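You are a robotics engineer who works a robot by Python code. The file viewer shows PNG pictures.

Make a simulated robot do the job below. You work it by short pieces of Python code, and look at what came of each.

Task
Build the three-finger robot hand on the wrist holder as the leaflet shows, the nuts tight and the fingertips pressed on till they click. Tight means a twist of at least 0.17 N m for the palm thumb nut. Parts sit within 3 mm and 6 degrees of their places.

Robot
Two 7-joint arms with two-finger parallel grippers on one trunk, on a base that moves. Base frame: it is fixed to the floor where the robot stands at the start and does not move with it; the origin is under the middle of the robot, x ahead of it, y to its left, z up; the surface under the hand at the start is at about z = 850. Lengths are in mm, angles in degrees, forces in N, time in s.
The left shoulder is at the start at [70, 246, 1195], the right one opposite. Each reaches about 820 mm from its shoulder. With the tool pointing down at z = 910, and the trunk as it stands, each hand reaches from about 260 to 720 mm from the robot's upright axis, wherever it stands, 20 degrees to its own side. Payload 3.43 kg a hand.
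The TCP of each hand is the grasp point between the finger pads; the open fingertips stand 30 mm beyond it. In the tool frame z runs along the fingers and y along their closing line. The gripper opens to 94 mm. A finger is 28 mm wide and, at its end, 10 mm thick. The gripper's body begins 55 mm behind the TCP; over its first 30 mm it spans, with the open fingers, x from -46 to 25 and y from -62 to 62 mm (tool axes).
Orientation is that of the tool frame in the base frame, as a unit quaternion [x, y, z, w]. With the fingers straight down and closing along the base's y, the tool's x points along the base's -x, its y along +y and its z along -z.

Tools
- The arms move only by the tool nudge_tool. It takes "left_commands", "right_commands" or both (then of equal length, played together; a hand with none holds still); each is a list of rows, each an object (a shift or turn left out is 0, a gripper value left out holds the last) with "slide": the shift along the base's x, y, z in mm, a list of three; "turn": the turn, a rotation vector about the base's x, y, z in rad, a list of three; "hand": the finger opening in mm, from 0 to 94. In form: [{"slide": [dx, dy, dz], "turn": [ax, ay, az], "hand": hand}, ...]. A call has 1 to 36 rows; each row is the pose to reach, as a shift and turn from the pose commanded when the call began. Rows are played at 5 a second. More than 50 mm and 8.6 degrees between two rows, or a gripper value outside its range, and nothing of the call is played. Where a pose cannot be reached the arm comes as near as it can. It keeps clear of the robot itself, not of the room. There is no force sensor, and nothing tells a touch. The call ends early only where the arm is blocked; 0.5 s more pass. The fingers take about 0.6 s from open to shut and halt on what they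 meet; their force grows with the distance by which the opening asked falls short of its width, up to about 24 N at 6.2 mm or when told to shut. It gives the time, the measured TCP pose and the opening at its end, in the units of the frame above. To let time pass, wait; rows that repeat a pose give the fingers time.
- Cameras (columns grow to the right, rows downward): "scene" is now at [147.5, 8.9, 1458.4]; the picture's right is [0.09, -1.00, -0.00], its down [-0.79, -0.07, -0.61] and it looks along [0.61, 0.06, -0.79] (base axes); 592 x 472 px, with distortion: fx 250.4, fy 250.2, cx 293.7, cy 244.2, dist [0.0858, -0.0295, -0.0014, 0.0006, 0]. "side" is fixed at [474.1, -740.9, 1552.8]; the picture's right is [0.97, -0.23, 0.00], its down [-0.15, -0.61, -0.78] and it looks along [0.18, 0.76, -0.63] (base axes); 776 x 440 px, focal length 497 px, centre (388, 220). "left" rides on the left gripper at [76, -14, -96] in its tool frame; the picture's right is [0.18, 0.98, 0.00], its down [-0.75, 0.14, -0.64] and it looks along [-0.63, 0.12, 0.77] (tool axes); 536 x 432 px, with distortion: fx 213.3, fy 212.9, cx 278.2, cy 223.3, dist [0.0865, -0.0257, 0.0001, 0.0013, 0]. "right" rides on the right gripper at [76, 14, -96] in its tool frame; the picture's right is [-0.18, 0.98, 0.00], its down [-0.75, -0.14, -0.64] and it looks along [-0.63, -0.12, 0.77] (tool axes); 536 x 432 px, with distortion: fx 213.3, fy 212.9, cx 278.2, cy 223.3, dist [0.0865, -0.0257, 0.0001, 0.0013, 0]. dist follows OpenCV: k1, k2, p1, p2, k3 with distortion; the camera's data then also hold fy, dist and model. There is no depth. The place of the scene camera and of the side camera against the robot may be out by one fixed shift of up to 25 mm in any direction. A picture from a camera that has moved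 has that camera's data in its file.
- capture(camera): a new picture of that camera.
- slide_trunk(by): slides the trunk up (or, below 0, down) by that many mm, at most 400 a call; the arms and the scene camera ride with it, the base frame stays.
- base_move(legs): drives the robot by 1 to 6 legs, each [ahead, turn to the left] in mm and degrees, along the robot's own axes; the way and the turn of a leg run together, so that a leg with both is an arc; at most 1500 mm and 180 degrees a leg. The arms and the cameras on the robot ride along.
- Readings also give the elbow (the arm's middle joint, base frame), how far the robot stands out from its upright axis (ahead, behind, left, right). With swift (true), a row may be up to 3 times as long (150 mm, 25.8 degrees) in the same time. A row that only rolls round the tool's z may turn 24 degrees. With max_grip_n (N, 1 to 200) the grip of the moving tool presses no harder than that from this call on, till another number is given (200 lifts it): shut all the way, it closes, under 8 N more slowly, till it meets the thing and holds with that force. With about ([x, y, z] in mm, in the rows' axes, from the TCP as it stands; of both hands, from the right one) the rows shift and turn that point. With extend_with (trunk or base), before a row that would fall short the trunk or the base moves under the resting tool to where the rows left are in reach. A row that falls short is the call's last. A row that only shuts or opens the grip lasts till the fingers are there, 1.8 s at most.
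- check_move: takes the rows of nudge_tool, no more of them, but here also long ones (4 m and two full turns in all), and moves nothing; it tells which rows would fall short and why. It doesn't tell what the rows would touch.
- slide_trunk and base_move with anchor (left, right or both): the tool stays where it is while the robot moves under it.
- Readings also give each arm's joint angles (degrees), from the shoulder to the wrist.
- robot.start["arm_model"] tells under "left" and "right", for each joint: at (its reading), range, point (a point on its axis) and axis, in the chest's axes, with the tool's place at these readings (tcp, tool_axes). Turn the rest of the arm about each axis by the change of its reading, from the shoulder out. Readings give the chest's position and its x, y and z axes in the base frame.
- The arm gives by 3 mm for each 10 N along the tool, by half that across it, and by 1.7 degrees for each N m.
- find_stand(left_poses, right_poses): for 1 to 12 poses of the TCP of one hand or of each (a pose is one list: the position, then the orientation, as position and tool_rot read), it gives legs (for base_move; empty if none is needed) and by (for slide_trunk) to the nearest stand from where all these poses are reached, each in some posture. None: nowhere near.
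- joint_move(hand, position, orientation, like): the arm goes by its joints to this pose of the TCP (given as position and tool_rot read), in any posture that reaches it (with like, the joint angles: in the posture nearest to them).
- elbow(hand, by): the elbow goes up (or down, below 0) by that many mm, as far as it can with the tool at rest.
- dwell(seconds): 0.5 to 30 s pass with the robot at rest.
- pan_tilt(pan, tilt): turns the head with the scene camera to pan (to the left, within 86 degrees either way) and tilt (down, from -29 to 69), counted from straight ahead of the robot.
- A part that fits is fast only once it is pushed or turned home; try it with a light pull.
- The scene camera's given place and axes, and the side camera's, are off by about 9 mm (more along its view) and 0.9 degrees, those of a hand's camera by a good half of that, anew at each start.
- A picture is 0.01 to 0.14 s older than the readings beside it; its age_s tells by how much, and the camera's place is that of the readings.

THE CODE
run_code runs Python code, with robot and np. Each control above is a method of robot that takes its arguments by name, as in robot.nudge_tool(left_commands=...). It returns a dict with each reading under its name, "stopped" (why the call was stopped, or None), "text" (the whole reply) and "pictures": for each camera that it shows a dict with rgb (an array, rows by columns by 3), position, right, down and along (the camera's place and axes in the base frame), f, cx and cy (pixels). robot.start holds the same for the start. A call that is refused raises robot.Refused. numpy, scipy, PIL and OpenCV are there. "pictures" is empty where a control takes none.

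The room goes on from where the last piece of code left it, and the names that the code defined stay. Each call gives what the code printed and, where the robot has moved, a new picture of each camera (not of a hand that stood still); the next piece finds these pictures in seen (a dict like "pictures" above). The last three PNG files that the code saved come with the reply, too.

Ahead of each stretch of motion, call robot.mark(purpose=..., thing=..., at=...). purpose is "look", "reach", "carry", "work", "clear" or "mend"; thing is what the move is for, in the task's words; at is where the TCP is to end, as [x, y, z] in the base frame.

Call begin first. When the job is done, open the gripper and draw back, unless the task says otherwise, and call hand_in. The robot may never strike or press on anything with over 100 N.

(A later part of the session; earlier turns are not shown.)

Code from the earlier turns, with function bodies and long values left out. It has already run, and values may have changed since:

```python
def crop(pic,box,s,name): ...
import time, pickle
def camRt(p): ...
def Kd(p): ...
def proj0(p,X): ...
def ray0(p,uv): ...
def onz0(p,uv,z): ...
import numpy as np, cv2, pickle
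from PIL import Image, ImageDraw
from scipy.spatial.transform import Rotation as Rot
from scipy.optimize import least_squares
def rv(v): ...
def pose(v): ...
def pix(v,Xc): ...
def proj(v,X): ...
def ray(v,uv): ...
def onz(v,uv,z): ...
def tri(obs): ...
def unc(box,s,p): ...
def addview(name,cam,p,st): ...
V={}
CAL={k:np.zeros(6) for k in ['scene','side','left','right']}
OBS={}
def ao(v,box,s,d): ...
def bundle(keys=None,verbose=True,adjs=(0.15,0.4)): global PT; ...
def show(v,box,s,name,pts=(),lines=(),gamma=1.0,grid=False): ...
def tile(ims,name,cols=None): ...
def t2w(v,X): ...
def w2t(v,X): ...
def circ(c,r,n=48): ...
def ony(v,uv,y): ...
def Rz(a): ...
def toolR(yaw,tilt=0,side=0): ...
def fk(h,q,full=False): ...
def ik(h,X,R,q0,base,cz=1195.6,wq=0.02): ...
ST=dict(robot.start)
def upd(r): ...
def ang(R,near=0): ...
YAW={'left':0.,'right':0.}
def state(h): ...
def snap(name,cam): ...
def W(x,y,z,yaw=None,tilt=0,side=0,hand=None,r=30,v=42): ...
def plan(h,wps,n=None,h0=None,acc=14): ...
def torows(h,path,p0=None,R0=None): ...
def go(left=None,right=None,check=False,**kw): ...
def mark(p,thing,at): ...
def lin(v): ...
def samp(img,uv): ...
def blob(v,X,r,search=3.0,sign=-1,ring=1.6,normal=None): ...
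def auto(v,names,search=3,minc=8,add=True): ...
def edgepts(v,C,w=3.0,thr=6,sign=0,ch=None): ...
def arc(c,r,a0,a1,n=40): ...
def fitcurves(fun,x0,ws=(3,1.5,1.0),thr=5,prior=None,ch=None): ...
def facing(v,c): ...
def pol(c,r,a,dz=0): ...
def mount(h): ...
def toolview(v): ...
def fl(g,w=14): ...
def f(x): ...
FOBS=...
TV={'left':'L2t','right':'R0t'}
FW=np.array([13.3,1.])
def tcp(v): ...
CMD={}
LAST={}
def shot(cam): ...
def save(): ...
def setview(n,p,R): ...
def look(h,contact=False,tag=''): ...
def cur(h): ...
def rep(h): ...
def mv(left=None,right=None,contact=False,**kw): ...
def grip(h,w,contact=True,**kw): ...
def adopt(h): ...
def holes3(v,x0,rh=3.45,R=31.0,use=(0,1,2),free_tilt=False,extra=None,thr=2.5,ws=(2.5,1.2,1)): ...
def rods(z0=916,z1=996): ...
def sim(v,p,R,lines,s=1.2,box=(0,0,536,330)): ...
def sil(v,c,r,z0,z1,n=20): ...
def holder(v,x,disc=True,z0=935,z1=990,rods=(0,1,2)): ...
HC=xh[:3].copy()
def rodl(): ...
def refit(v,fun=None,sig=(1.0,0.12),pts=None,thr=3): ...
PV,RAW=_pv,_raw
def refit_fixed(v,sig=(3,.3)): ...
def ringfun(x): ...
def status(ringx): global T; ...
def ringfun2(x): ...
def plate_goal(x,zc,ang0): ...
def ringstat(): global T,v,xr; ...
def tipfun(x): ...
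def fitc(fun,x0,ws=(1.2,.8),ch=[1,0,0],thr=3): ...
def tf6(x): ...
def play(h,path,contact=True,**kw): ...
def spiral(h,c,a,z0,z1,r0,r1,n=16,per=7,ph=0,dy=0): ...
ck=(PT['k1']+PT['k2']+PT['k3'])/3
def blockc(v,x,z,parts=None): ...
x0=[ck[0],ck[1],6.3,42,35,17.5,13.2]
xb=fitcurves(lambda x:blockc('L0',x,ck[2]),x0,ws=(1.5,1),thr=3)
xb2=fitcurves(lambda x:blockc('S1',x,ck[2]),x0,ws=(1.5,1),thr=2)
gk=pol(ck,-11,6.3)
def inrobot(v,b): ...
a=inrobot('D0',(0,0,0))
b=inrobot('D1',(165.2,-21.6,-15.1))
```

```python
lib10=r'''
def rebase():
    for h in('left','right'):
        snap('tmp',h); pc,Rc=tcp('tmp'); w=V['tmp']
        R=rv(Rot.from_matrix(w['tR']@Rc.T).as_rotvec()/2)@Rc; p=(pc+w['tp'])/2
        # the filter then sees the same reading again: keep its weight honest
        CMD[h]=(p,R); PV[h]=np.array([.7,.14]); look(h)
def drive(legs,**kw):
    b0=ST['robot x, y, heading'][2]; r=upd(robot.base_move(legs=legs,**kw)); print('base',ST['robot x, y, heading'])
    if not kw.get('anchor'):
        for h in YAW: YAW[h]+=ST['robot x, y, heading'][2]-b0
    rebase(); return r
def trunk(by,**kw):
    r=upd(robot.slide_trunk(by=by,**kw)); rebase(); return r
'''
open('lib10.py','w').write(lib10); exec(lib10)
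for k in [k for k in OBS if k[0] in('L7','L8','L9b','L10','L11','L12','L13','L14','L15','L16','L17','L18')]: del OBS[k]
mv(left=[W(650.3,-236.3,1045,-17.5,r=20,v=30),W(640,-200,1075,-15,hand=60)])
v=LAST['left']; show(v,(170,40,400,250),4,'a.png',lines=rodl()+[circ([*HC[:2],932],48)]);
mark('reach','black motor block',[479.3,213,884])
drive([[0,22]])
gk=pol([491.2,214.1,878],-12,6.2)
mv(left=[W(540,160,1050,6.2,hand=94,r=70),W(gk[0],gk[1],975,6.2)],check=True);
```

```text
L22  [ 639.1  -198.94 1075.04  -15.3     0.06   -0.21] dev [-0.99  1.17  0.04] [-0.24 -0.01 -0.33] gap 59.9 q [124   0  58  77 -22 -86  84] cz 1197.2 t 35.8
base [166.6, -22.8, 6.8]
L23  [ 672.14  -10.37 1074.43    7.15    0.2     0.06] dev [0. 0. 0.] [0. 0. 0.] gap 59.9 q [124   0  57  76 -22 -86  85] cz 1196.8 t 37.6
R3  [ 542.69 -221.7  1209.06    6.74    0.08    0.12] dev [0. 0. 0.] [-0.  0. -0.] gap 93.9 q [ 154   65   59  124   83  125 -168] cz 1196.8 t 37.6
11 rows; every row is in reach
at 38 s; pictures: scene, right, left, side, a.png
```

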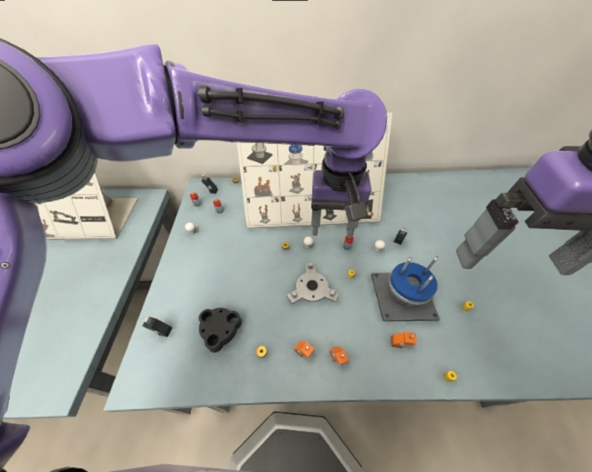

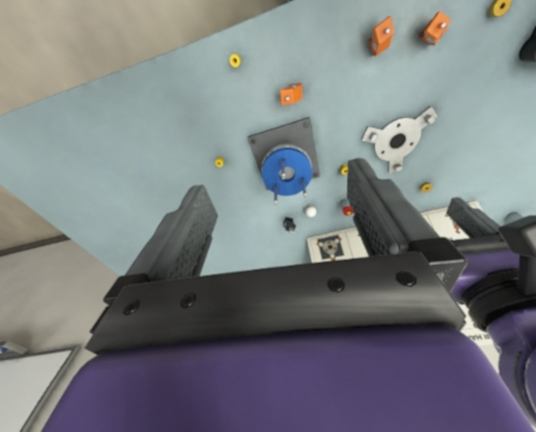

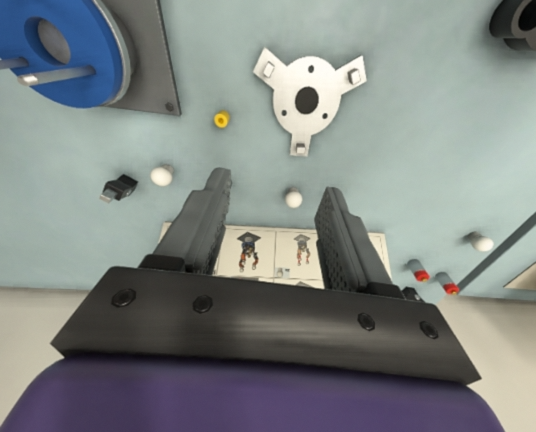

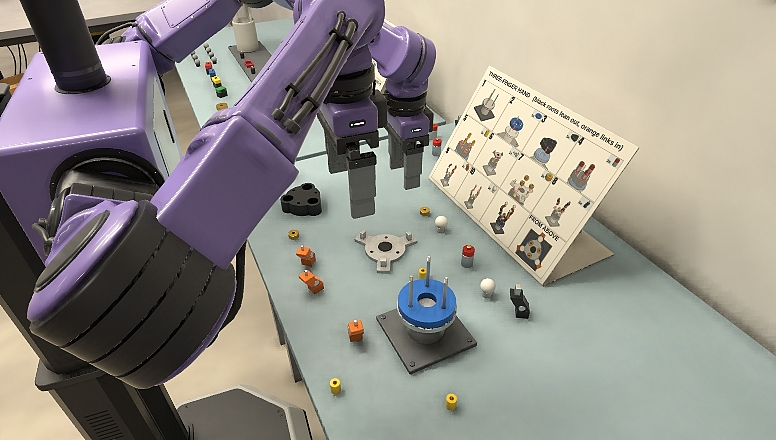

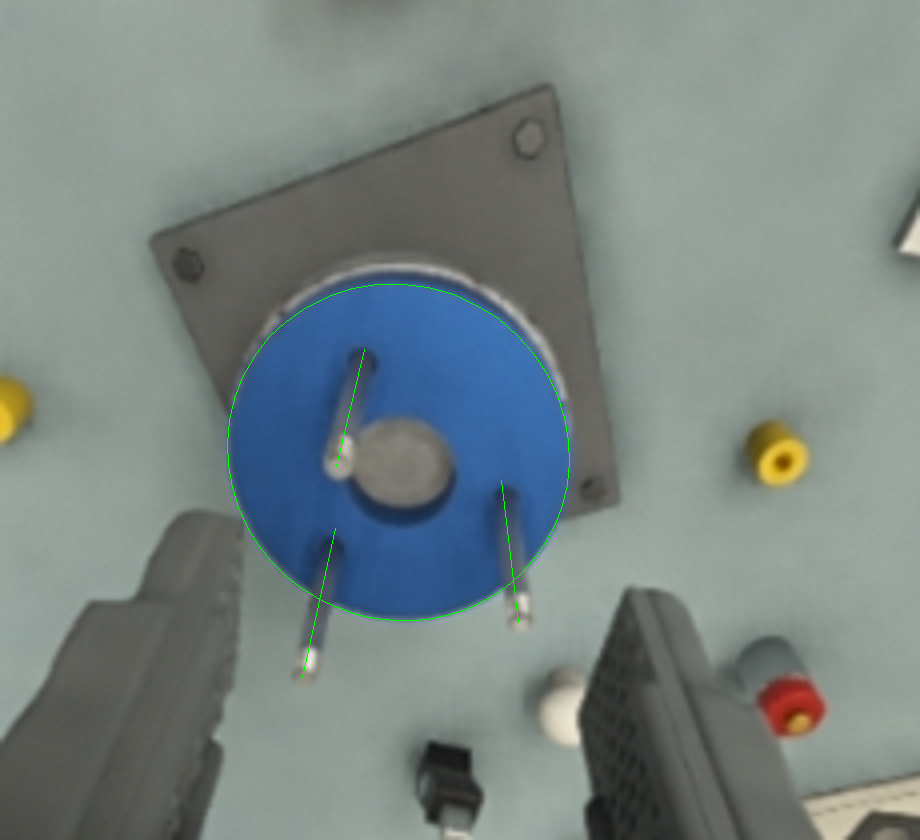

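```python
auto('L22','s1 s2'.split(),3); auto('L23','p1 p2 p3 s1'.split(),3); auto('R3','p1 p2 p3 s2 s3 nM nF'.split(),3)
sv=shot('scene'); auto(sv,'k1 k2 k3 p1 p2 p3 nM nF s1 s2 s3'.split(),3)
mv(left=[W(540,160,1040,6.2,hand=94,r=70),W(gk[0],gk[1],975,6.2,r=30),W(gk[0],gk[1],925,6.2,v=25)])
v=LAST['left']; auto(v,'k1 k2 k3'.split(),4)
s=bundle(adjs=(0.1,0.7))
for u in ['L22','L23','R3',sv,v]: print(u,np.degrees(V[u]['adj'][:3]),V[u]['adj'][3:])
ck=(PT['k1']+PT['k2']+PT['k3'])/3; adopt('left'); p,R=CMD['left']; print(ck,(ck-p)@R)
show(v,(160,60,420,290),4,'a.png',lines=[C for _,C in blockc(v,[ck[0],ck[1],6.2,40,34,18,12.4],ck[2])],gamma=.6);
```

```text
L22 {'s1': ([-0.2, -0.4], 57), 's2': ([0.0, -0.4], 47)}
L23 {'p1': ([-0.5, 0.3], 124), 'p2': ([-0.2, 0.3], 100), 'p3': ([-0.5, 0.2], 118), 's1': ([-0.3, 0.2], 37)}
R3 {'p1': ([-0.6, 0.3], 64), 'p2': ([-0.7, 0.3], 52), 'p3': ([-0.7, 0.2], 52), 's2': ([-0.2, 0.2], 28), 's3': ([-0.0, 0.5], 69), 'nM': ([-0.5, 0.2], 24), 'nF': ([-1.3, 0.6], 70)}
S6 {'k1': ([0.1, 0.0], 27), 'k2': ([0.1, -0.0], 27), 'k3': ([0.1, -0.1], 23), 'p1': ([0.0, 0.1], 47), 'p2': ([0.1, -0.0], 45), 'p3': ([0.0, 0.1], 40), 'nM': ([-0.0, -0.1], 22), 'nF': ([0.1, 0.2], 70), 's1': ([0.1, -0.1], 23), 's2': ([0.1, 0.2], 35), 's3': ([0.2, 0.4], 41)}
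L24  [479.1  213.85 923.9    6.03   0.     0.13] dev [-0.19  1.2  -1.28] [ 0.15  0.01 -0.2 ] gap 92.9 q [133  45  28 137 -72 -60  90] cz 1196.4 t 40.4
L24 {'k1': ([-1.5, -1.0], 34), 'k2': ([-1.1, -0.9], 41), 'k3': ([-1.0, -0.9], 32)}
scene [0.22 0.25 0.96] [ 6.35  4.99 19.33] sd [0.16 0.11 0.09] [1.26 1.73 1.16]
side [ 0.3  -0.4   0.36] [-0.32  5.7   5.75] sd [0.13 0.12 0.14] [2.25 2.49 1.84]
left [ 0.4  -0.18 -0.34] [ 2.22 -2.14  3.37] sd [0.13 0.1  0.07] [0.29 0.35 1.01]
right [-0.43  0.24 -0.17] [ 0.76 -0.1  -1.42] sd [0.13 0.09 0.07] [0.31 0.38 0.95]
rms 0.12408480886492877 big {}
L22 [-0.01 -0.03 -0.  ] [ 0.18 -0.03  0.27]
L23 [0.01 0.03 0.  ] [-0.27  0.06  0.1 ]
R3 [0.04 0.02 0.02] [-0.19  0.11  0.35]
S6 [-0.    0.    0.02] [ 0.07  0.05 -0.06]
L24 [ 0.03 -0.02  0.02] [0.23 0.57 0.16]
adopted [479.36 214.49 924.09   6.04   0.03   0.15]
[491.32 214.02 877.87] [-11.82  -1.85  46.22]
at 40 s; pictures: scene, left, side, a.png
```

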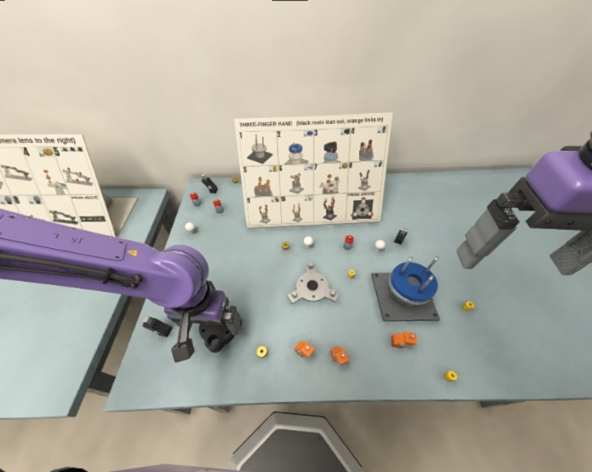

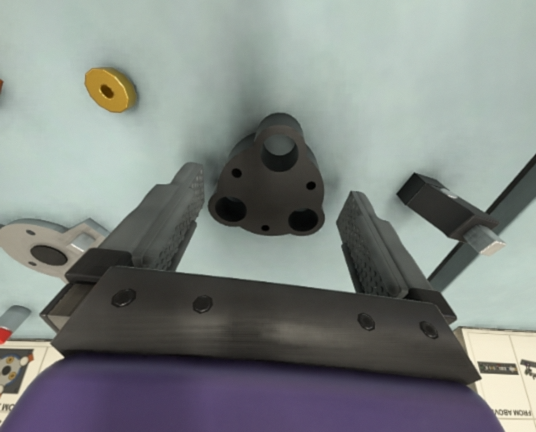

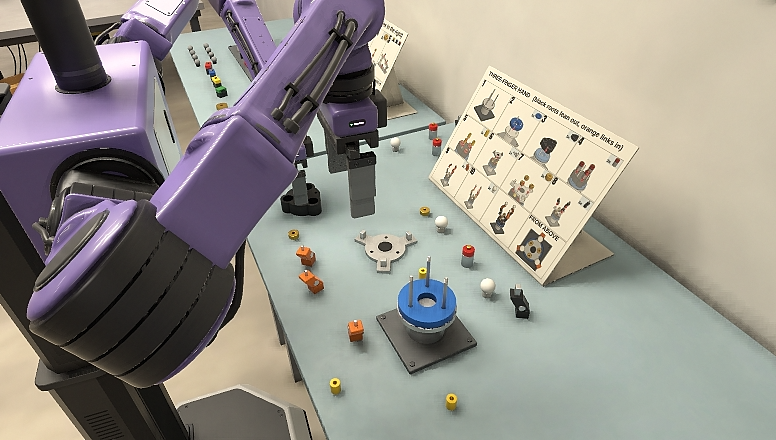

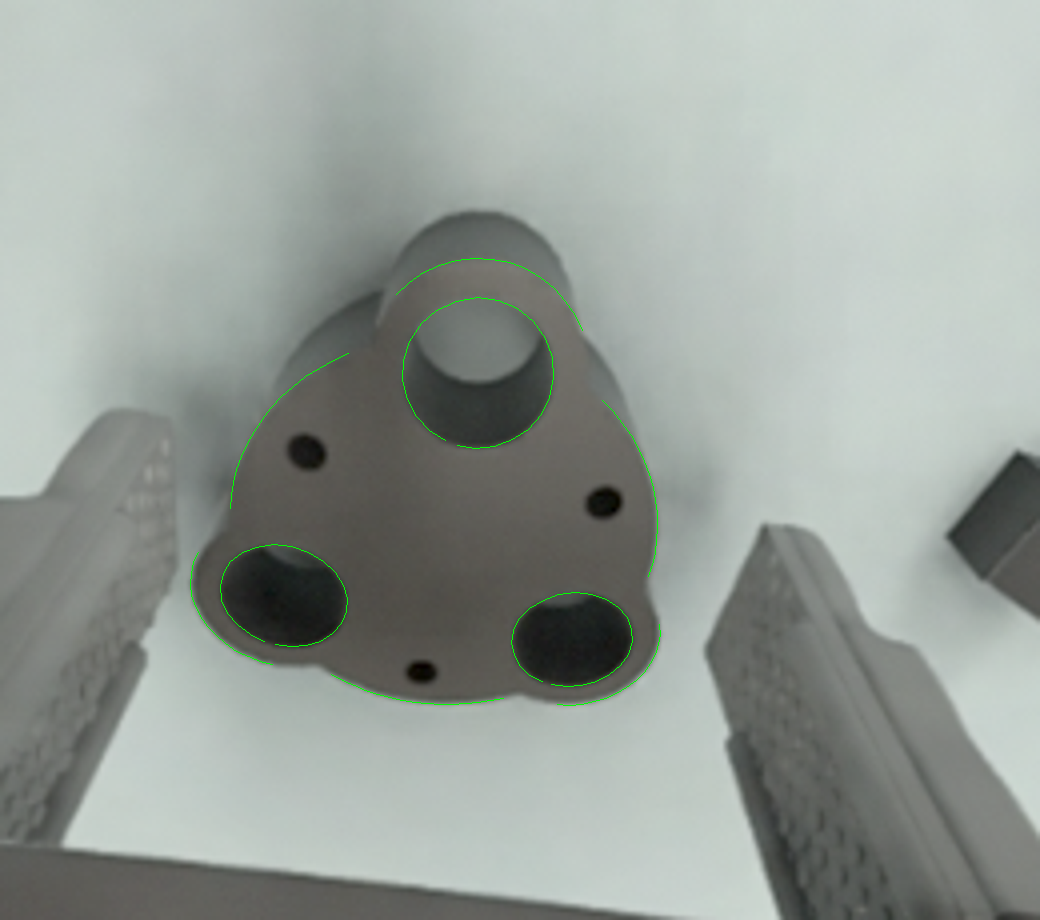

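```python
gk=pol(ck,-12,6.2)
mv(left=[W(gk[0],gk[1],908,6.2,r=6,v=14),W(gk[0],gk[1],885,6.2,v=10)])
grip('left',0)
v=LAST['left'];T=v+'t'
def blockfun(x,T):
    Tm=rv([np.radians(x[4]),np.radians(x[5]),0]); c=np.array(x[:3]); o=[]
    for i in range(3):
        a=x[3]+120*i
        o+=[circ(pol([0,0,0],31,a),3.45,20),circ(pol([0,0,0],34,a+60),12.4,36)]
    return [(T,C@Tm.T+c) for C in o]
xk,res,n=fitcurves(lambda x:blockfun(x,T),[-12,0,7,180,0,0],ws=(3,1.5,1),thr=1.5); print(xk,res,n)
show(T,(160,90,420,300),3.5,'a.png',lines=[C for _,C in blockfun(xk,T)],gamma=.5);
```

```text
L25  [479.13 212.43 886.15   6.3   -0.06  -0.12] dev [-0.42 -0.46  1.83] [-0.21  0.08  0.17] gap 92.9 q [125  43  28 134 -81 -55  94] cz 1197.4 t 41.8
L26  [479.13 212.43 886.15   6.3   -0.06  -0.12] dev [-0.06 -0.15  0.52] [-0.03  0.04  0.05] gap 79.2 q [125  43  28 134 -81 -55  94] cz 1197.3 t 42.7
[-12.45   0.05   8.08 180.18  -0.01  -0.02] 0.1137185056430127 173
at 43 s; pictures: scene, left, side, a.png
```

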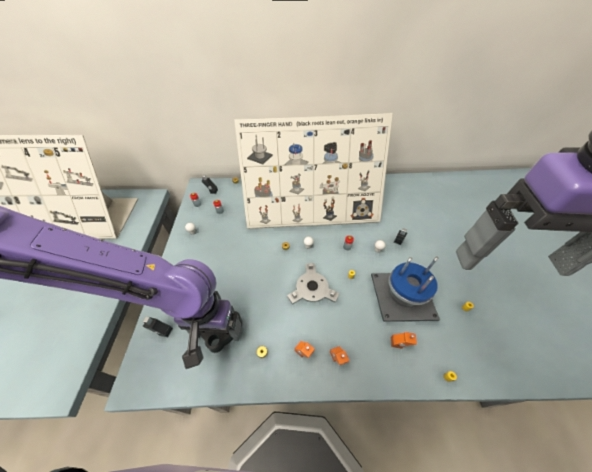

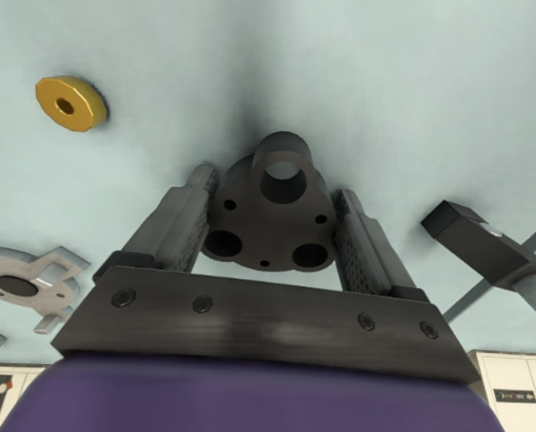

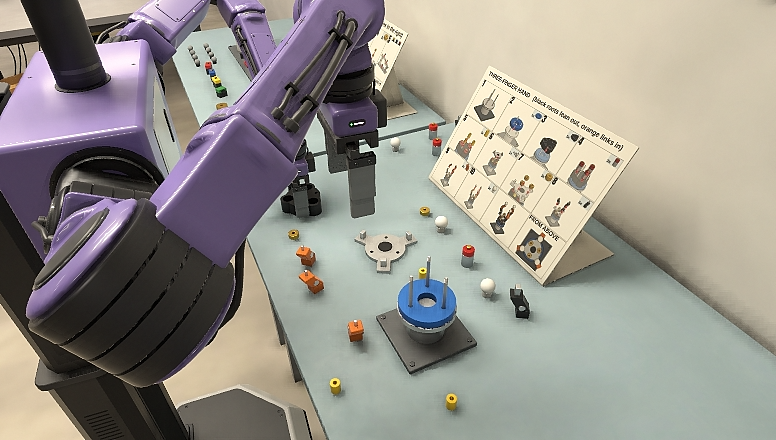

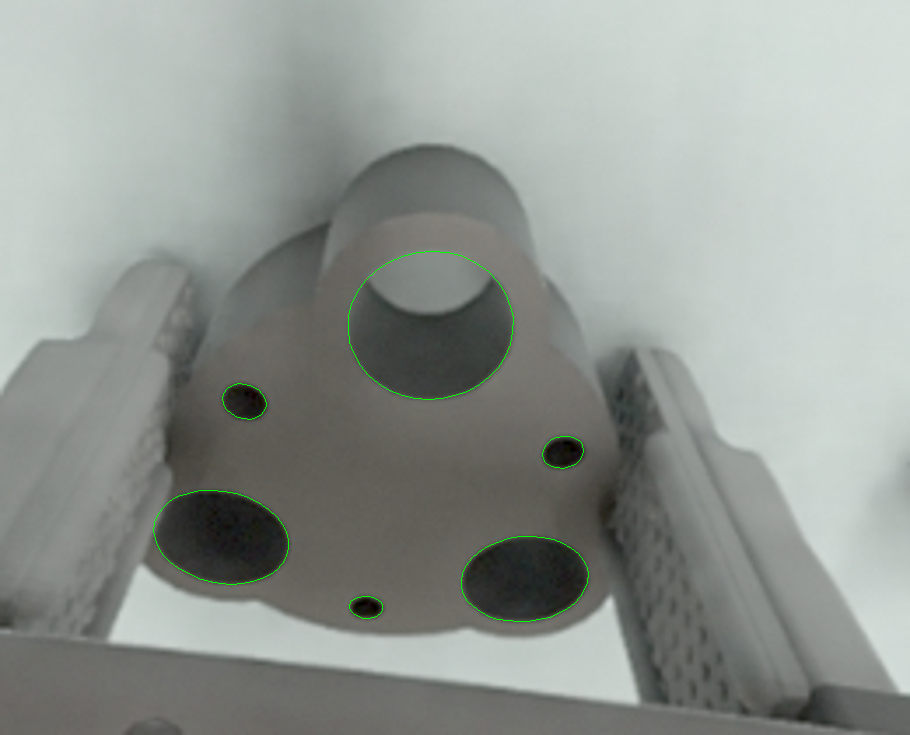

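```python
mark('carry','black motor block',[651,-201,966])
mv(left=[W(482,212,960,6.3,r=50),W(575,150,1070,-8)])
drive([[112,-32]])
v=LAST['left'];T=v+'t'
xk,res,n=fitcurves(lambda x:blockfun(x,T),xk,ws=(2,1.2,1),thr=1.5); print(xk,res,n)
```

```text
L27  [ 574.55  149.72 1070.14   -8.07   -0.23    0.04] dev [-0.51 -0.32  0.16] [ 0.09  0.26 -0.08] gap 79.2 q [138  33  49 116 -34 -80  69] cz 1196.8 t 45.1
base [277.1, -38.6, -25.2]
L28  [ 713.49 -108.81 1070.76  -39.96   -0.13    0.02] dev [0. 0. 0.] [-0. -0.  0.] gap 79.2 q [138  34  49 116 -34 -80  69] cz 1198.3 t 47.4
R4  [ 490.8  -408.65 1208.57  -25.36   -0.04    0.01] dev [0. 0. 0.] [ 0. -0.  0.] gap 93.9 q [ 154   65   59  124   83  124 -168] cz 1198.3 t 47.4
[-12.39   0.03   8.01 180.14  -0.05  -0.08] 0.12339177541026558 169
at 47 s; pictures: scene, right, left, side
```

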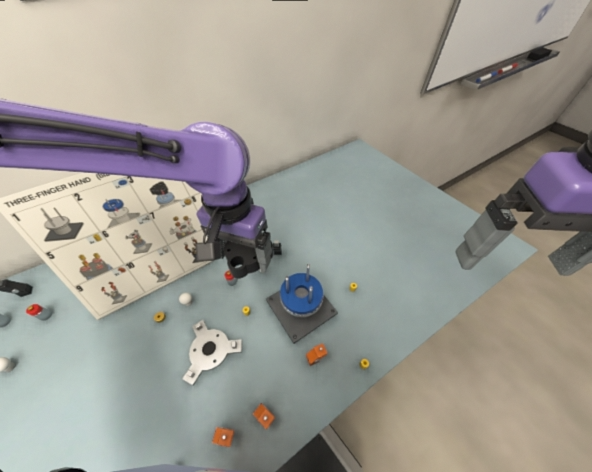

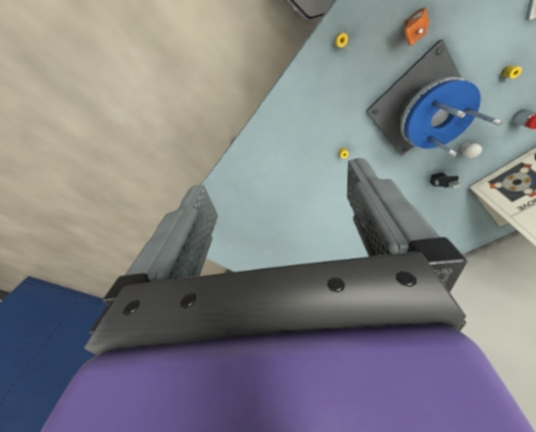

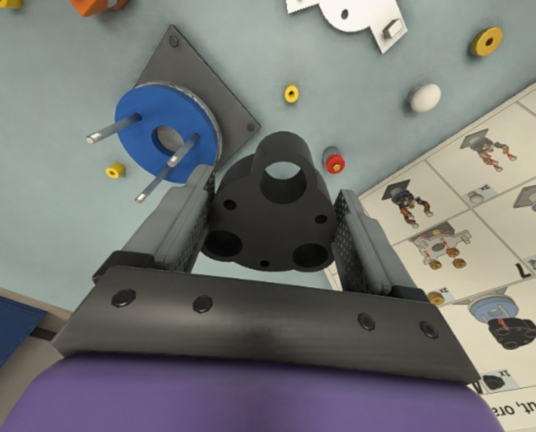

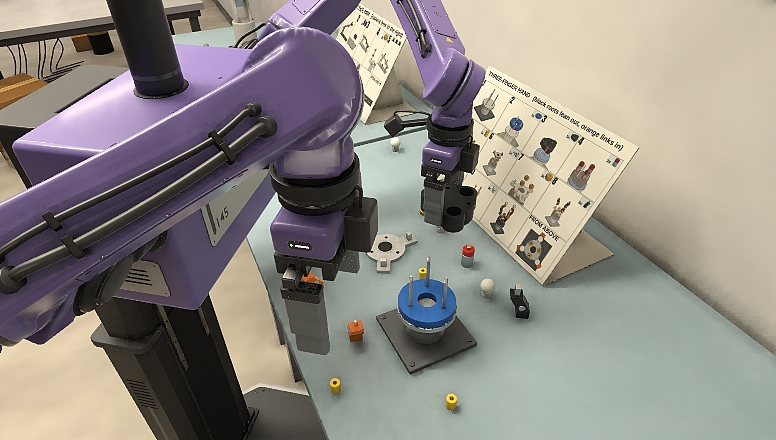

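```python
lib11=r'''
HELD={}   # view -> list of (centre in tool, radius, z0, z1) cylinders along the tool's z
def hit_cyl(o,X,c,r,z0,z1):
    d=X-o; oc=o[:2]-np.array(c[:2]); A=(d[:,:2]**2).sum(1); B=d[:,:2]@oc; C=oc@oc-r*r; D=B*B-A*C; sq=np.sqrt(np.maximum(D,0))
    t0=(-B-sq)/A; t1=(-B+sq)/A; a=(z0-o[2])/d[:,2]; b=(z1-o[2])/d[:,2]
    lo=np.maximum(np.maximum(t0,np.minimum(a,b)),0); hi=np.minimum(np.minimum(t1,np.maximum(a,b)),1-2.5/np.linalg.norm(d,axis=1))
    return (D>0)&(lo<hi)
def hit_box(o,X,lo,hi):
    d=X-o; a=(np.array(lo)-o)/d; b=(np.array(hi)-o)/d
    t0=np.maximum(np.minimum(a,b).max(1),0); t1=np.minimum(np.maximum(a,b).min(1),1); return t0<t1
def visible(v,X,cyls=()):
    w=V[v]; o=pose(w)[1]; bad=np.zeros(len(X),bool)
    for c in cyls: bad|=hit_cyl(o,X,*c)
    if w['cam'] in('left','right'):
        p,R=tcp(v); ot=(o-p)@R; Xt=(X-p)@R; g=w['gap']/2
        for s in(1,-1):
            for (y0,y1,z0,z1) in[(g-1.5,g+12,10,32),(g-1.5,g+18,-60,16),(g-1.5,g+24,-60,-25)]:
                bad|=hit_box(ot,Xt,[-15.5,min(s*y0,s*y1),z0],[15.5,max(s*y0,s*y1),z1])
        bad|=hit_box(ot,Xt,[-46,-66,-140],[25,66,-54])
        for c in HELD.get(v,[]): bad|=hit_cyl(ot,Xt,*c)
    return ~bad
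def edges(v,C,w,thr=3,cyls=(),ch=None):
    e,N,ok,m=edgepts(v,C,w,thr,ch=ch); return e,N,ok&visible(v,C,cyls)
G=dict(hx=659.6,hy=-210.2,ha=72.5,rr=2.95,pa=12.5,ph=65.,pz=858.,rx=659.6,ry=-210.2,rz=932.)
def rodxy(i,g=None):
    g=g or G; return pol([g['hx'],g['hy'],0],31,g['ha']+120*i)
def m_rods(v,g,z0=938,z1=990): return [C for i in range(3) for _,C in sil(v,rodxy(i,g),g['rr'],z0,z1,14)]
def m_plate(v,g):
    c=np.array([g['hx'],g['hy'],g['pz']]); t=pose(V[v])[1]; o=[]
    for k in range(4):
        n=pol([0,0,0],1,g['pa']+90*k); u=pol([0,0,0],1,g['pa']+90*k+90)
        if (t-c)@n>g['ph']-8: continue      # only the edges that are outlines of the top face
        o.append(c+n*g['ph']+np.linspace(-58,58,24)[:,None]*u)
    return o
def m_ring(v,g):
    c=[g['rx'],g['ry'],g['rz']]; a=facing(v,c); return [arc(c,48,a+100,a+260,30),arc(c,16,a-70,a+70,14)]
def stackc(top=932):
    c=[G['hx'],G['hy']]; return [(c,47,908,top)]+[(c,33,850,908)]+[(rodxy(i),2.2,top,1000) for i in range(3)]
CURV={}
def addcurves(v,models,w=1.5,cyls=None,thr=3,store=True):
    out=[]
    for m in models:
        Cs=m(v,G); out.append((m,[edges(v,C,w,thr,stackc() if cyls is None else cyls) for C in Cs]))
    if store: CURV[v]=out
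    return out
def cres(v,cv,g):
    r=[]
    for m,E in cv:
        Cs=m(v,g)
        if len(Cs)!=len(E): r+=[np.zeros(e[2].sum()) for e in E]; continue
        r+=[((proj(v,C)-e[0])*e[1]).sum(1)[e[2]] for C,e in zip(Cs,E)]
    return np.concatenate(r) if r else np.zeros(0)
def locate(v,models,cyls=None,sig=(1.0,0.12),ws=(3,1.5,1),thr=3,quiet=False):
    """pose of one view against the known model and points"""
    w=V[v]; w['adj']=w.get('adj',np.zeros(6)).copy(); ob=[(PT[k[1]],u) for k,u in OBS.items() if k[0]==v and k[1] in PT]
    for ww in ws:
        cv=addcurves(v,models,ww,cyls,thr)
        def f(a):
            w['adj']=a; return np.concatenate([a[:3]/np.radians(sig[1]),a[3:]/sig[0]]+[(proj(v,X)[0]-u)/0.2 for X,u in ob]+[cres(v,cv,G)/0.45])
        s=least_squares(f,w['adj'],x_scale=[.002]*3+[1]*3,loss='soft_l1',f_scale=.8); w['adj']=s.x
    r=cres(v,cv,G)
    if not quiet: print(v,'adj',np.degrees(s.x[:3]),s.x[3:],'n',len(r),'res',np.median(np.abs(r)).round(2),*(('tcp',tcp(v)[0],ang(tcp(v)[1],YAW[w['cam']])) if w['cam'] in YAW else ()))
def drawc(v,box,s,name,gamma=.8,extra=()):
    L=[C[e[2]] for m,E in CURV[v] for C,e in zip(m(v,G),E) if e[2].sum()>0]
    im=show(v,box,s,None,gamma=gamma,lines=list(extra)); d=ImageDraw.Draw(im)
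    for C in L:
        for u in (proj(v,C)-np.array([int(box[0]),int(box[1])])+0.5)*s-0.5: d.ellipse([u[0]-1,u[1]-1,u[0]+1,u[1]+1],fill=(0,255,0))
    if name: im.save(name)
    return im
def bundle2(free,adjs=(0.1,0.7)):
    from scipy.sparse import lil_matrix
    names=sorted({k[1] for k in OBS}); names=[n for n in names if sum(k[1]==n for k in OBS)>=2 and n in PT]
    obs={k:u for k,u in OBS.items() if k[1] in names}
    cams=list(CAL); views=sorted({k[0] for k in obs}|set(CURV)); mvw=[v for v in views if V[v]['cam']!='side']
    per={v:([names.index(k[1]) for k in obs if k[0]==v],np.array([u for k,u in obs.items() if k[0]==v]).reshape(-1,2)) for v in views}
    nc=24; na=6*len(mvw); ng=len(free); o1=nc+na; o2=o1+2; o3=o2+ng
    def setx(x):
        for i,c in enumerate(cams): CAL[c]=x[6*i:6*i+6].copy()
        for i,v in enumerate(mvw): V[v]['adj']=x[nc+6*i:nc+6*i+6].copy()
        FW[:]=x[o1:o2]; G.update(zip(free,x[o2:o3])); return x[o3:].reshape(-1,3)
    def vres(v,X):
        r=[(proj(v,X[per[v][0]])-per[v][1]).ravel()/0.22] if len(per[v][0]) else []
        if v in CURV: r.append(cres(v,CURV[v],G)/0.45)
        return np.concatenate(r)
    def head(x):
        r=[]
        for i,c in enumerate(cams):
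            h=c in('left','right'); r+=[CAL[c][:3]/np.radians(0.4 if h else 0.7),CAL[c][3:]/(3.5 if h else 10)]
        A=x[nc:o1].reshape(-1,6); r.append((A/np.r_[[np.radians(adjs[0])]*3,[adjs[1]]*3]).ravel())
        r+=[(proj(TV[h],[sx*FW[0],sy*(g+FW[1])/2,30])[0]-u)/0.4 for h,g,sx,sy,u in FOBS]
        return np.concatenate(r)
    def f(x):
        X=setx(x); return np.concatenate([head(x)]+[vres(v,X) for v in views])
    x0=np.r_[np.concatenate([CAL[c] for c in cams]),np.concatenate([V[v].get('adj',np.zeros(6)) for v in mvw]),FW,[G[k] for k in free],np.concatenate([PT[n] for n in names])]
    X=setx(x0); nh=len(head(x0)); ln=[len(vres(v,X)) for v in views]; Sp=lil_matrix((nh+sum(ln),len(x0)),dtype=int)
    for i in range(o1): Sp[i,i]=1
    Sp[o1:nh,:nc]=1; Sp[o1:nh,o1:o2]=1; r0=nh
    for v,l in zip(views,ln):
        ci=cams.index(V[v]['cam']); Sp[r0:r0+l,6*ci:6*ci+6]=1
        if v in mvw: j=nc+6*mvw.index(v); Sp[r0:r0+l,j:j+6]=1
        for q,pi in enumerate(per[v][0]): Sp[r0+2*q:r0+2*q+2,o3+3*pi:o3+3*pi+3]=1
        if v in CURV and ng: Sp[r0+2*len(per[v][0]):r0+l,o2:o3]=1
        r0+=l
    from scipy.optimize._numdiff import approx_derivative,group_columns
    Sp=Sp.tocsr(); gr=group_columns(Sp)
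    s=least_squares(f,x0,jac=lambda x:approx_derivative(f,x,method='2-point',abs_step=1e-6,sparsity=(Sp,gr)).toarray(),x_scale='jac',loss='soft_l1',f_scale=1.2,max_nfev=15)
    X=setx(s.x); PT.update(zip(names,X)); sd=np.sqrt(np.diag(np.linalg.inv(s.jac.T@s.jac)))
    for i,c in enumerate(cams): print(c,np.degrees(CAL[c][:3]),CAL[c][3:],'sd',np.degrees(sd[6*i:6*i+3]),sd[6*i+3:6*i+6])
    print({k:(round(G[k],2),round(e,2)) for k,e in zip(free,sd[o2:o3].tolist())},FW)
    print('point rms',np.sqrt(np.mean([np.square(proj(k[0],PT[k[1]])[0]-u) for k,u in obs.items()])).round(3),{v:float(np.median(np.abs(cres(v,CURV[v],G))).round(2)) for v in CURV})
'''
open('lib11.py','w').write(lib11); exec(lib11)
for u in('L6',): HELD[u]=[([-.6,28.2],49.5,19,34)]
def heldblock(x): return [(x[:2],41.5,x[2]-1,x[2]+29)]+[(pol(x[:3],34,x[3]+60+120*i)[:2],19.5,x[2]-1,x[2]+29) for i in range(3)]
HELD['L28']=heldblock(xk)
auto('L28','p2 nM s1 s2'.split(),3); auto('R4','s1 s2 s3'.split(),3); sv=shot('scene'); auto(sv,'p1 p2 p3 nM s1 s2 s3'.split(),3); dv=shot('side')
print(onz('L28',[(172,24),(261,126)],858),onz('L22',[unc((170,40),4,p) for p in[(150,238),(551,85),(619,503)]],858))
```

```text
L28 {'p2': ([1.3, -0.7], 123), 'nM': ([1.9, -0.4], 80), 's1': ([0.5, -0.7], 83), 's2': ([0.6, 0.0], 57)}
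R4 {'s1': ([-2.3, 0.9], 57), 's2': ([-1.1, 0.1], 39), 's3': ([-1.8, 1.1], 58)}
S7 {'p1': ([-0.2, 0.2], 85), 'p2': ([-0.2, 0.1], 61), 'p3': ([-0.2, 0.1], 63), 'nM': ([-0.2, 0.2], 37), 's1': ([-0.1, 0.1], 28), 's2': ([-0.1, 0.1], 33), 's3': ([-0.1, 0.2], 38)}
[[ 584.39 -159.43  858.  ]
 [ 707.77 -130.99  858.  ]] [[ 610.2  -285.94  858.  ]
 [ 582.7  -161.99  858.  ]
 [ 707.96 -134.37  858.  ]]
at 47 s; pictures: none, as the robot has not moved
```

```python
G.update(ph=63.7,pz=858.)
t0=time.time()
plan_={'L0':[m_rods,m_plate],'L1':[m_rods,m_plate],'L6':[m_rods,m_plate],'L22':[m_rods,m_plate,m_ring],'L23':[m_rods,m_plate,m_ring],'L28':[m_rods,m_plate,m_ring],'R3':[m_rods,m_plate,m_ring],'R4':[m_rods,m_plate,m_ring],sv:[m_rods,m_plate,m_ring],dv:[m_rods,m_plate,m_ring],'S1':[m_rods,m_plate],'L21':[m_rods,m_plate,m_ring]}
auto('L21','s1 s2'.split(),4); auto(dv,'p1 p2 p3 s1 s2 s3'.split(),2)
for w in (2.5,1.2):
    for u,ms in plan_.items(): addcurves(u,ms,w)
    bundle2(['hx','hy','ha','rr','pa','ph','pz','rx','ry','rz'])
print(time.time()-t0)
tile([drawc('L28',(75,15,275,215),4,None),drawc('L22',(190,50,350,220),4.7,None)],'a.png')
for u in plan_:
    if 'adj' in V[u]: print(u,np.degrees(V[u]['adj'][:3]),V[u]['adj'][3:])
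```

```text
L21 {'s1': ([-1.2, -0.3], 82), 's2': ([-0.1, -0.5], 58)}
D4 {'p1': ([0.1, 0.3], 99), 'p2': ([-0.2, 0.0], 112), 'p3': ([0.2, 0.0], 98), 's1': ([-0.0, 0.1], 87), 's2': ([0.1, 0.0], 93), 's3': ([0.1, 0.0], 100)}
scene [0.17 0.25 0.99] [ 6.47  4.49 19.45] sd [0.11 0.08 0.07] [0.81 1.21 1.07]
side [ 0.38 -0.38  0.34] [-0.66  7.32  5.28] sd [0.07 0.06 0.07] [1.11 1.43 1.09]
left [ 0.38 -0.18 -0.3 ] [ 2.22 -2.25  3.6 ] sd [0.05 0.06 0.06] [0.18 0.22 0.96]
right [-0.37  0.25 -0.16] [ 0.74  0.11 -1.4 ] sd [0.08 0.08 0.06] [0.26 0.3  0.92]
{'hx': (np.float64(659.88), 0.56), 'hy': (np.float64(-210.44), 0.31), 'ha': (np.float64(72.48), 0.07), 'rr': (np.float64(2.96), 0.02), 'pa': (np.float64(12.47), 0.09), 'ph': (np.float64(65.37), 0.11), 'pz': (np.float64(855.36), 0.96), 'rx': (np.float64(659.7), 0.56), 'ry': (np.float64(-210.2), 0.31), 'rz': (np.float64(931.35), 0.87)} [13.32  1.22]
point rms 0.133 {'L0': 0.15, 'L1': 0.09, 'L6': 0.11, 'L22': 0.16, 'L23': 0.1, 'L28': 0.13, 'R3': 0.22, 'R4': 0.13, 'S7': 0.17, 'D4': 0.17, 'S1': 0.13, 'L21': 0.17}
scene [0.17 0.26 0.99] [ 6.39  4.56 19.4 ] sd [0.11 0.08 0.07] [0.79 1.2  1.07]
side [ 0.37 -0.39  0.35] [-0.44  7.12  4.86] sd [0.07 0.06 0.06] [1.09 1.43 1.08]
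left [ 0.38 -0.17 -0.3 ] [ 2.18 -2.27  3.63] sd [0.05 0.06 0.06] [0.18 0.22 0.96]
right [-0.36  0.23 -0.17] [ 0.79  0.13 -1.42] sd [0.08 0.08 0.06] [0.26 0.31 0.93]
{'hx': (np.float64(659.95), 0.56), 'hy': (np.float64(-210.46), 0.31), 'ha': (np.float64(72.46), 0.07), 'rr': (np.float64(2.97), 0.02), 'pa': (np.float64(12.48), 0.09), 'ph': (np.float64(65.37), 0.11), 'pz': (np.float64(855.29), 0.96), 'rx': (np.float64(659.76), 0.56), 'ry': (np.float64(-210.2), 0.32), 'rz': (np.float64(931.3), 0.87)} [13.32  1.21]
point rms 0.133 {'L0': 0.15, 'L1': 0.1, 'L6': 0.08, 'L22': 0.15, 'L23': 0.12, 'L28': 0.17, 'R3': 0.19, 'R4': 0.14, 'S7': 0.14, 'D4': 0.15, 'S1': 0.17, 'L21': 0.2}
11.636577367782593
L0 [-0.01 -0.03 -0.02] [ 0.01 -0.53  0.23]
L1 [0.02 0.04 0.02] [ 0.08 -0.11  0.04]
L6 [ 0.    0.06 -0.01] [-0.17  0.1  -0.46]
L22 [ 0.04 -0.05 -0.02] [-0.02 -0.56 -0.1 ]
L23 [ 0.   -0.04 -0.01] [-0.82 -0.06  0.51]
L28 [-0.08  0.11 -0.02] [ 0.19 -0.38 -0.9 ]
R3 [-0.04 -0.01  0.02] [0.03 0.93 0.45]
R4 [ 0.11 -0.03  0.03] [0.2  0.44 1.06]
S7 [-0.03  0.    0.01] [ 0.07 -0.25 -0.01]
S1 [-0.02 -0.   -0.01] [ 0.16 -0.02  0.12]
L21 [ 0.03 -0.   -0.02] [-0.15  0.24  0.19]
at 47 s; pictures: a.png
```

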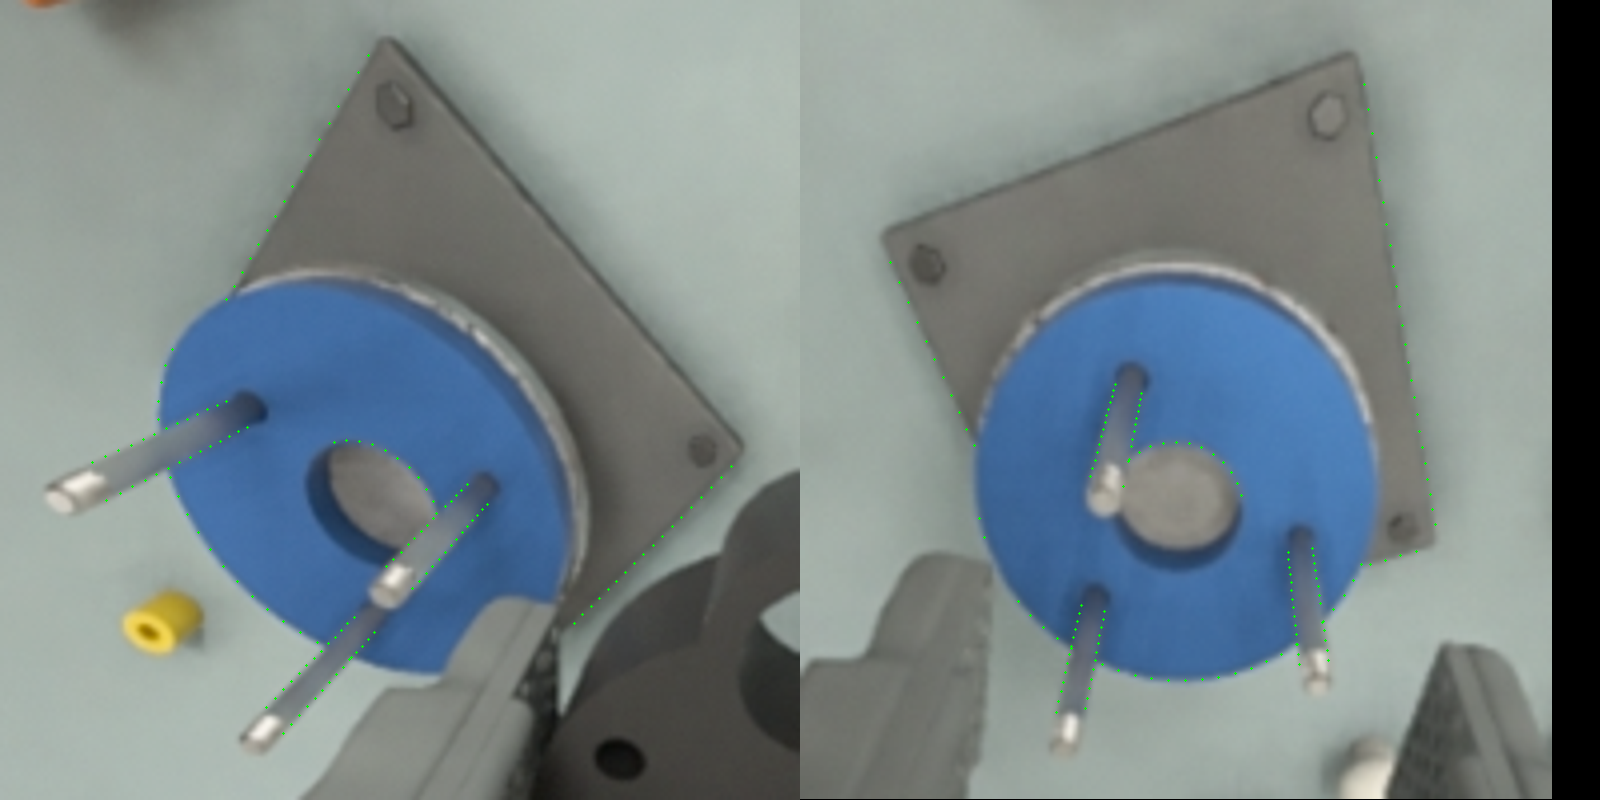

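```python
def m_platen(v,g):
    c=np.array([g['hx'],g['hy'],g['pz2']]); t=pose(V[v])[1]; o=[]
    for k in range(4):
        n=pol([0,0,0],1,g['pa']+90*k); u=pol([0,0,0],1,g['pa']+90*k+90)
        if (t-c)@n>g['ph']+8: o.append(c+n*g['ph2']+np.linspace(-58,58,24)[:,None]*u)
    return o
def m_ringn(v,g):
    c=[g['rx'],g['ry'],g['rz']]; a=facing(v,c); return [arc(c,48,a-75,a+75,30)]
G.update(pz2=851.,ph2=65.4)
for w in (2,1.2):
    for u,ms in plan_.items(): addcurves(u,ms+([m_platen] if u in('L6','L22','L28','L21','L23','R4','L1') else [])+([m_ringn] if u in('L21','L22') else []),w if u in('L6','L22','L28','L21','L23','R4','L1') else 1.2)
    s=least_squares(lambda x:np.concatenate([cres(u,CURV[u],{**G,'pz2':x[0],'ph2':x[1]}) for u in('L6','L22','L28','L21','L23','R4','L1')]),[851,65.4],loss='cauchy',f_scale=.3); G.update(pz2=s.x[0],ph2=s.x[1]); print(s.x,np.median(np.abs(s.fun)))
HC=np.array([G['hx'],G['hy'],919.3]); HA=G['ha']
def pgoal(h,x,zc,ang0):
    Tm=rv([np.radians(x[4]),np.radians(x[5]),0]); Rp=Tm@Rz(x[3]); Rw=Rz(ang0)@np.diag([1.,-1,-1]); R=Rw@Rp.T
    return np.array([G['hx'],G['hy'],zc])-R@np.array(x[:3]),ang(R,YAW[h])
def poff(v,x,ang0):
    p,R=tcp(v); Tm=rv([np.radians(x[4]),np.radians(x[5]),0]); Rp=R@Tm@Rz(x[3]); c=p+R@np.array(x[:3])
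    print('offset',(c-[G['hx'],G['hy'],0]).round(2),'yaw',round((np.degrees(np.arctan2(Rp[1,0],Rp[0,0]))-ang0+180)%360-180,2),'normal',np.degrees(-Rp[:2,2]))
adopt('left')
g,a=pgoal('left',xk,1031.5,HA-120); print(g,a)
mv(left=[W(g[0],g[1],1062,*a,r=22),W(*g,*a,v=12)])
v=LAST['left'];T=v+'t'; HELD[v]=heldblock(xk)
xk,res,n=fitcurves(lambda x:blockfun(x,T),xk,ws=(1.5,1),thr=1.5); print(xk,res,n)
auto(v,'s1 s2'.split(),3)
locate(v,[m_rods,m_plate,m_platen,m_ring,m_ringn]); poff(v,xk,HA-120)
drawc(v,(170,30,400,280),3.5,'a.png');
```

```text
[849.85  65.44] 0.12499999999992997
[849.88  65.44] 0.16976357317260427
adopted [ 713.5  -109.34 1069.79  -39.98   -0.16   -0.11]
[ 651.55 -201.36 1039.53] [-47.4   -0.08  -0.05]
L29  [ 650.83 -200.24 1040.53  -47.41    0.02   -0.02] dev [-0.84  1.31  1.17] [-0.07 -0.11 -0.01] gap 79.2 q [131  15  56 110 -35 -73  72] cz 1197.4 t 49.1
[-12.54   0.04   8.3  180.16  -0.11  -0.05] 0.12358850259471842 169
L29 {'s1': ([0.1, 0.3], 52), 's2': ([2.4, -3.6], 1)}
L29 adj [0.8  0.65 0.05] [ 3.19 -4.22  1.02] n 77 res 0.15 tcp [ 652.97 -203.06 1040.22] [-47.36  -1.     0.05]
offset [   1.45   -1.68 1031.7 ] yaw 0.02 normal [ 0.53 -0.81]
at 49 s; pictures: scene, left, side, a.png
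```

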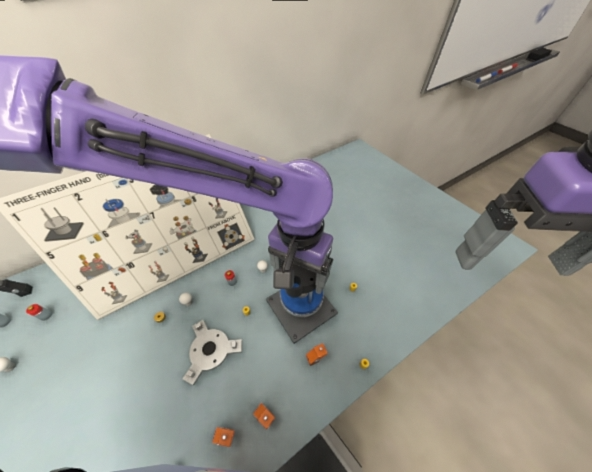

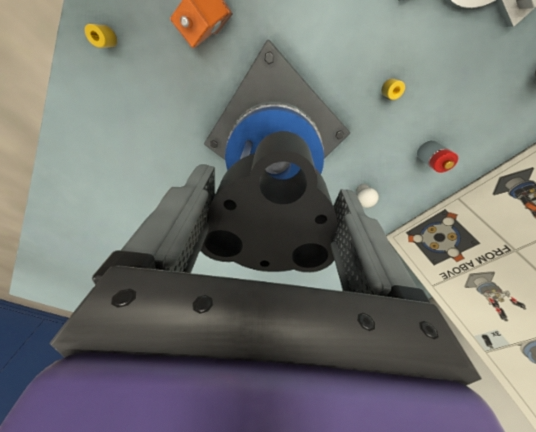

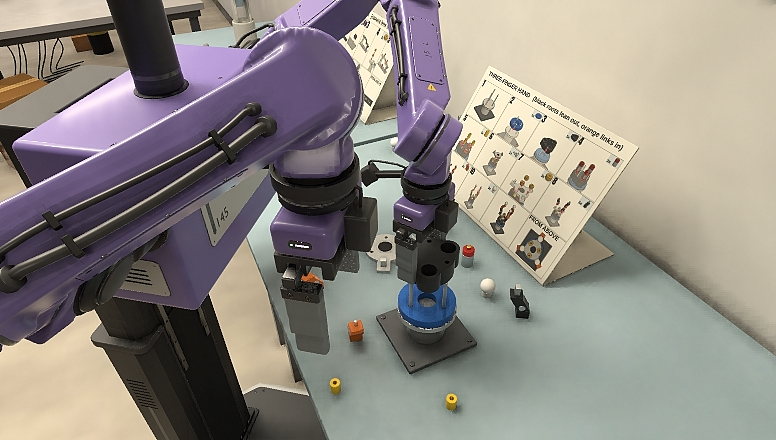

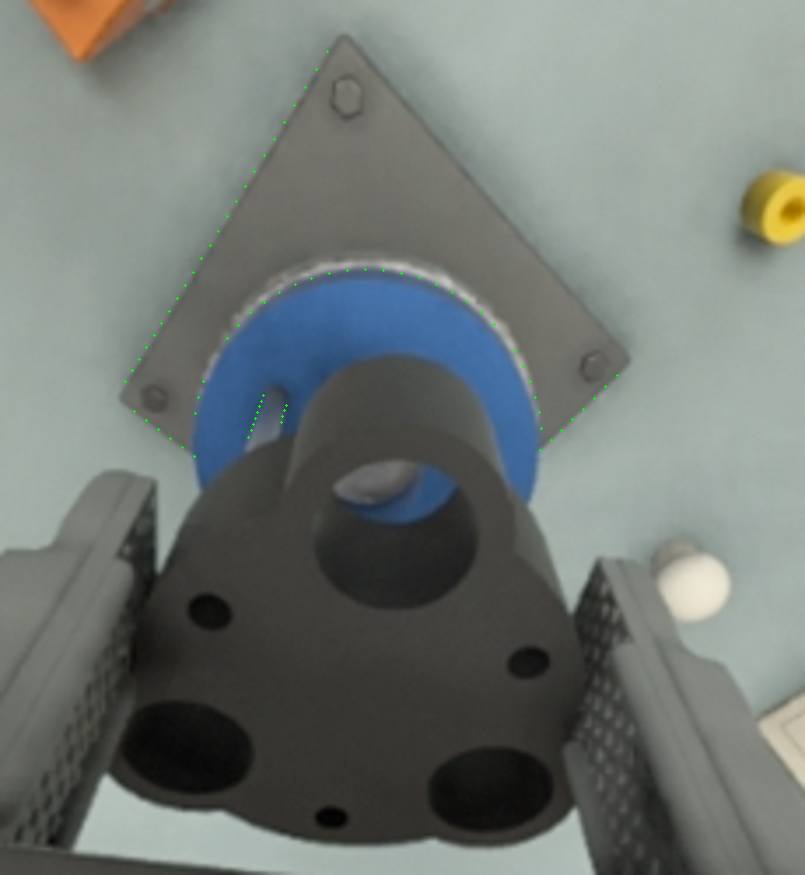

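```python
def m_ringn(v,g):
    c=[g['rx'],g['ry'],g['rb']]; a=facing(v,c); return [arc(c,48,a-55,a+55,30)]
G['rb']=919.5
def stackc(top=932):
    c=[G['hx'],G['hy']]; return [(c,46.5,908,top)]+[(c,33,850,908)]+[(rodxy(i),2.2,top,1000) for i in range(3)]
for u in('L21','L22','L28','L23','R4'):
    cv=addcurves(u,[m_ringn],1.2,store=False); s=least_squares(lambda x:cres(u,cv,{**G,'rb':x[0]}),[919.5],loss='cauchy',f_scale=.3); print(u,s.x,len(s.fun))
for u in('L21','L22'): addcurves(u,[m_rods,m_plate,m_ring,m_platen],1.2)
V[v].pop('adj'); auto(v,['s1','s3'],3)
locate(v,[m_rods,m_plate,m_platen,m_ring],ws=(2,1.2,1)); poff(v,xk,HA-120)
locate(v,[m_rods,m_plate,m_platen,m_ring,m_ringn],ws=(1.2,1)); poff(v,xk,HA-120)
```

```text
L21 [917.36] 13
L22 [919.34] 30
L28 [918.15] 27
L23 [917.36] 2
R4 [918.36] 27
L29 {'s1': ([0.1, 0.3], 52), 's3': ([-0.1, 0.8], 64)}
L29 adj [-0.01  0.04 -0.06] [ 0.12  0.46 -0.25] n 47 res 0.11 tcp [ 650.83 -199.86 1040.24] [-47.47   0.    -0.06]
offset [  -0.61    1.39 1031.94] yaw -0.09 normal [-0.07  0.  ]
L29 adj [ 0.02  0.04 -0.06] [ 0.12  0.3  -0.21] n 77 res 0.13 tcp [ 650.83 -199.97 1040.26] [-47.47  -0.02  -0.04]
offset [  -0.62    1.27 1031.96] yaw -0.09 normal [-0.07 -0.03]
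at 49 s; pictures: none, as the robot has not moved
```

```python
G['rb']=918.6
adopt('left')
g,a=pgoal('left',xk,1028,HA-120); print(g,a)
mv(left=[W(*g,*a,r=1.5,v=4),W(g[0],g[1],g[2]-11,*a,v=4)],contact=True)
def bstat():
    global xk,v
    v=LAST['left'];T=v+'t'; HELD[v]=heldblock(xk)
    xk,res,n=fitcurves(lambda x:blockfun(x,T),xk,ws=(1.5,1),thr=1.5); print(xk,res,n)
    auto(v,'s1 s3'.split(),3)
    locate(v,[m_rods,m_plate,m_platen,m_ring,m_ringn],ws=(1.8,1.2,1)); poff(v,xk,HA-120)
bstat()
```

```text
adopted [ 650.83 -199.97 1040.26  -47.47   -0.02   -0.04]
[ 651.44 -201.26 1036.31] [-47.38  -0.05  -0.11]
L30  [ 651.44 -201.26 1025.31  -47.38   -0.05   -0.11] dev [ 1.09 -0.    3.87] [-0.1  -0.14 -0.01] gap 79.2 q [130  14  56 109 -36 -71  71] cz 1198.7 t 50.2
[-12.53   0.03   8.26 180.16  -0.09   0.01] 0.12495545187586043 169
L30 {'s1': ([1.5, 0.6], 56), 's3': ([2.1, 1.4], 64)}
L30 adj [-0.1   0.07 -0.08] [-0.85 -0.03 -0.2 ] n 73 res 0.12 tcp [ 651.51 -201.55 1028.99] [-47.47   0.15  -0.19]
offset [   0.05   -0.34 1020.76] yaw -0.09 normal [-0.02  0.18]
at 50 s; pictures: scene, left, side
```

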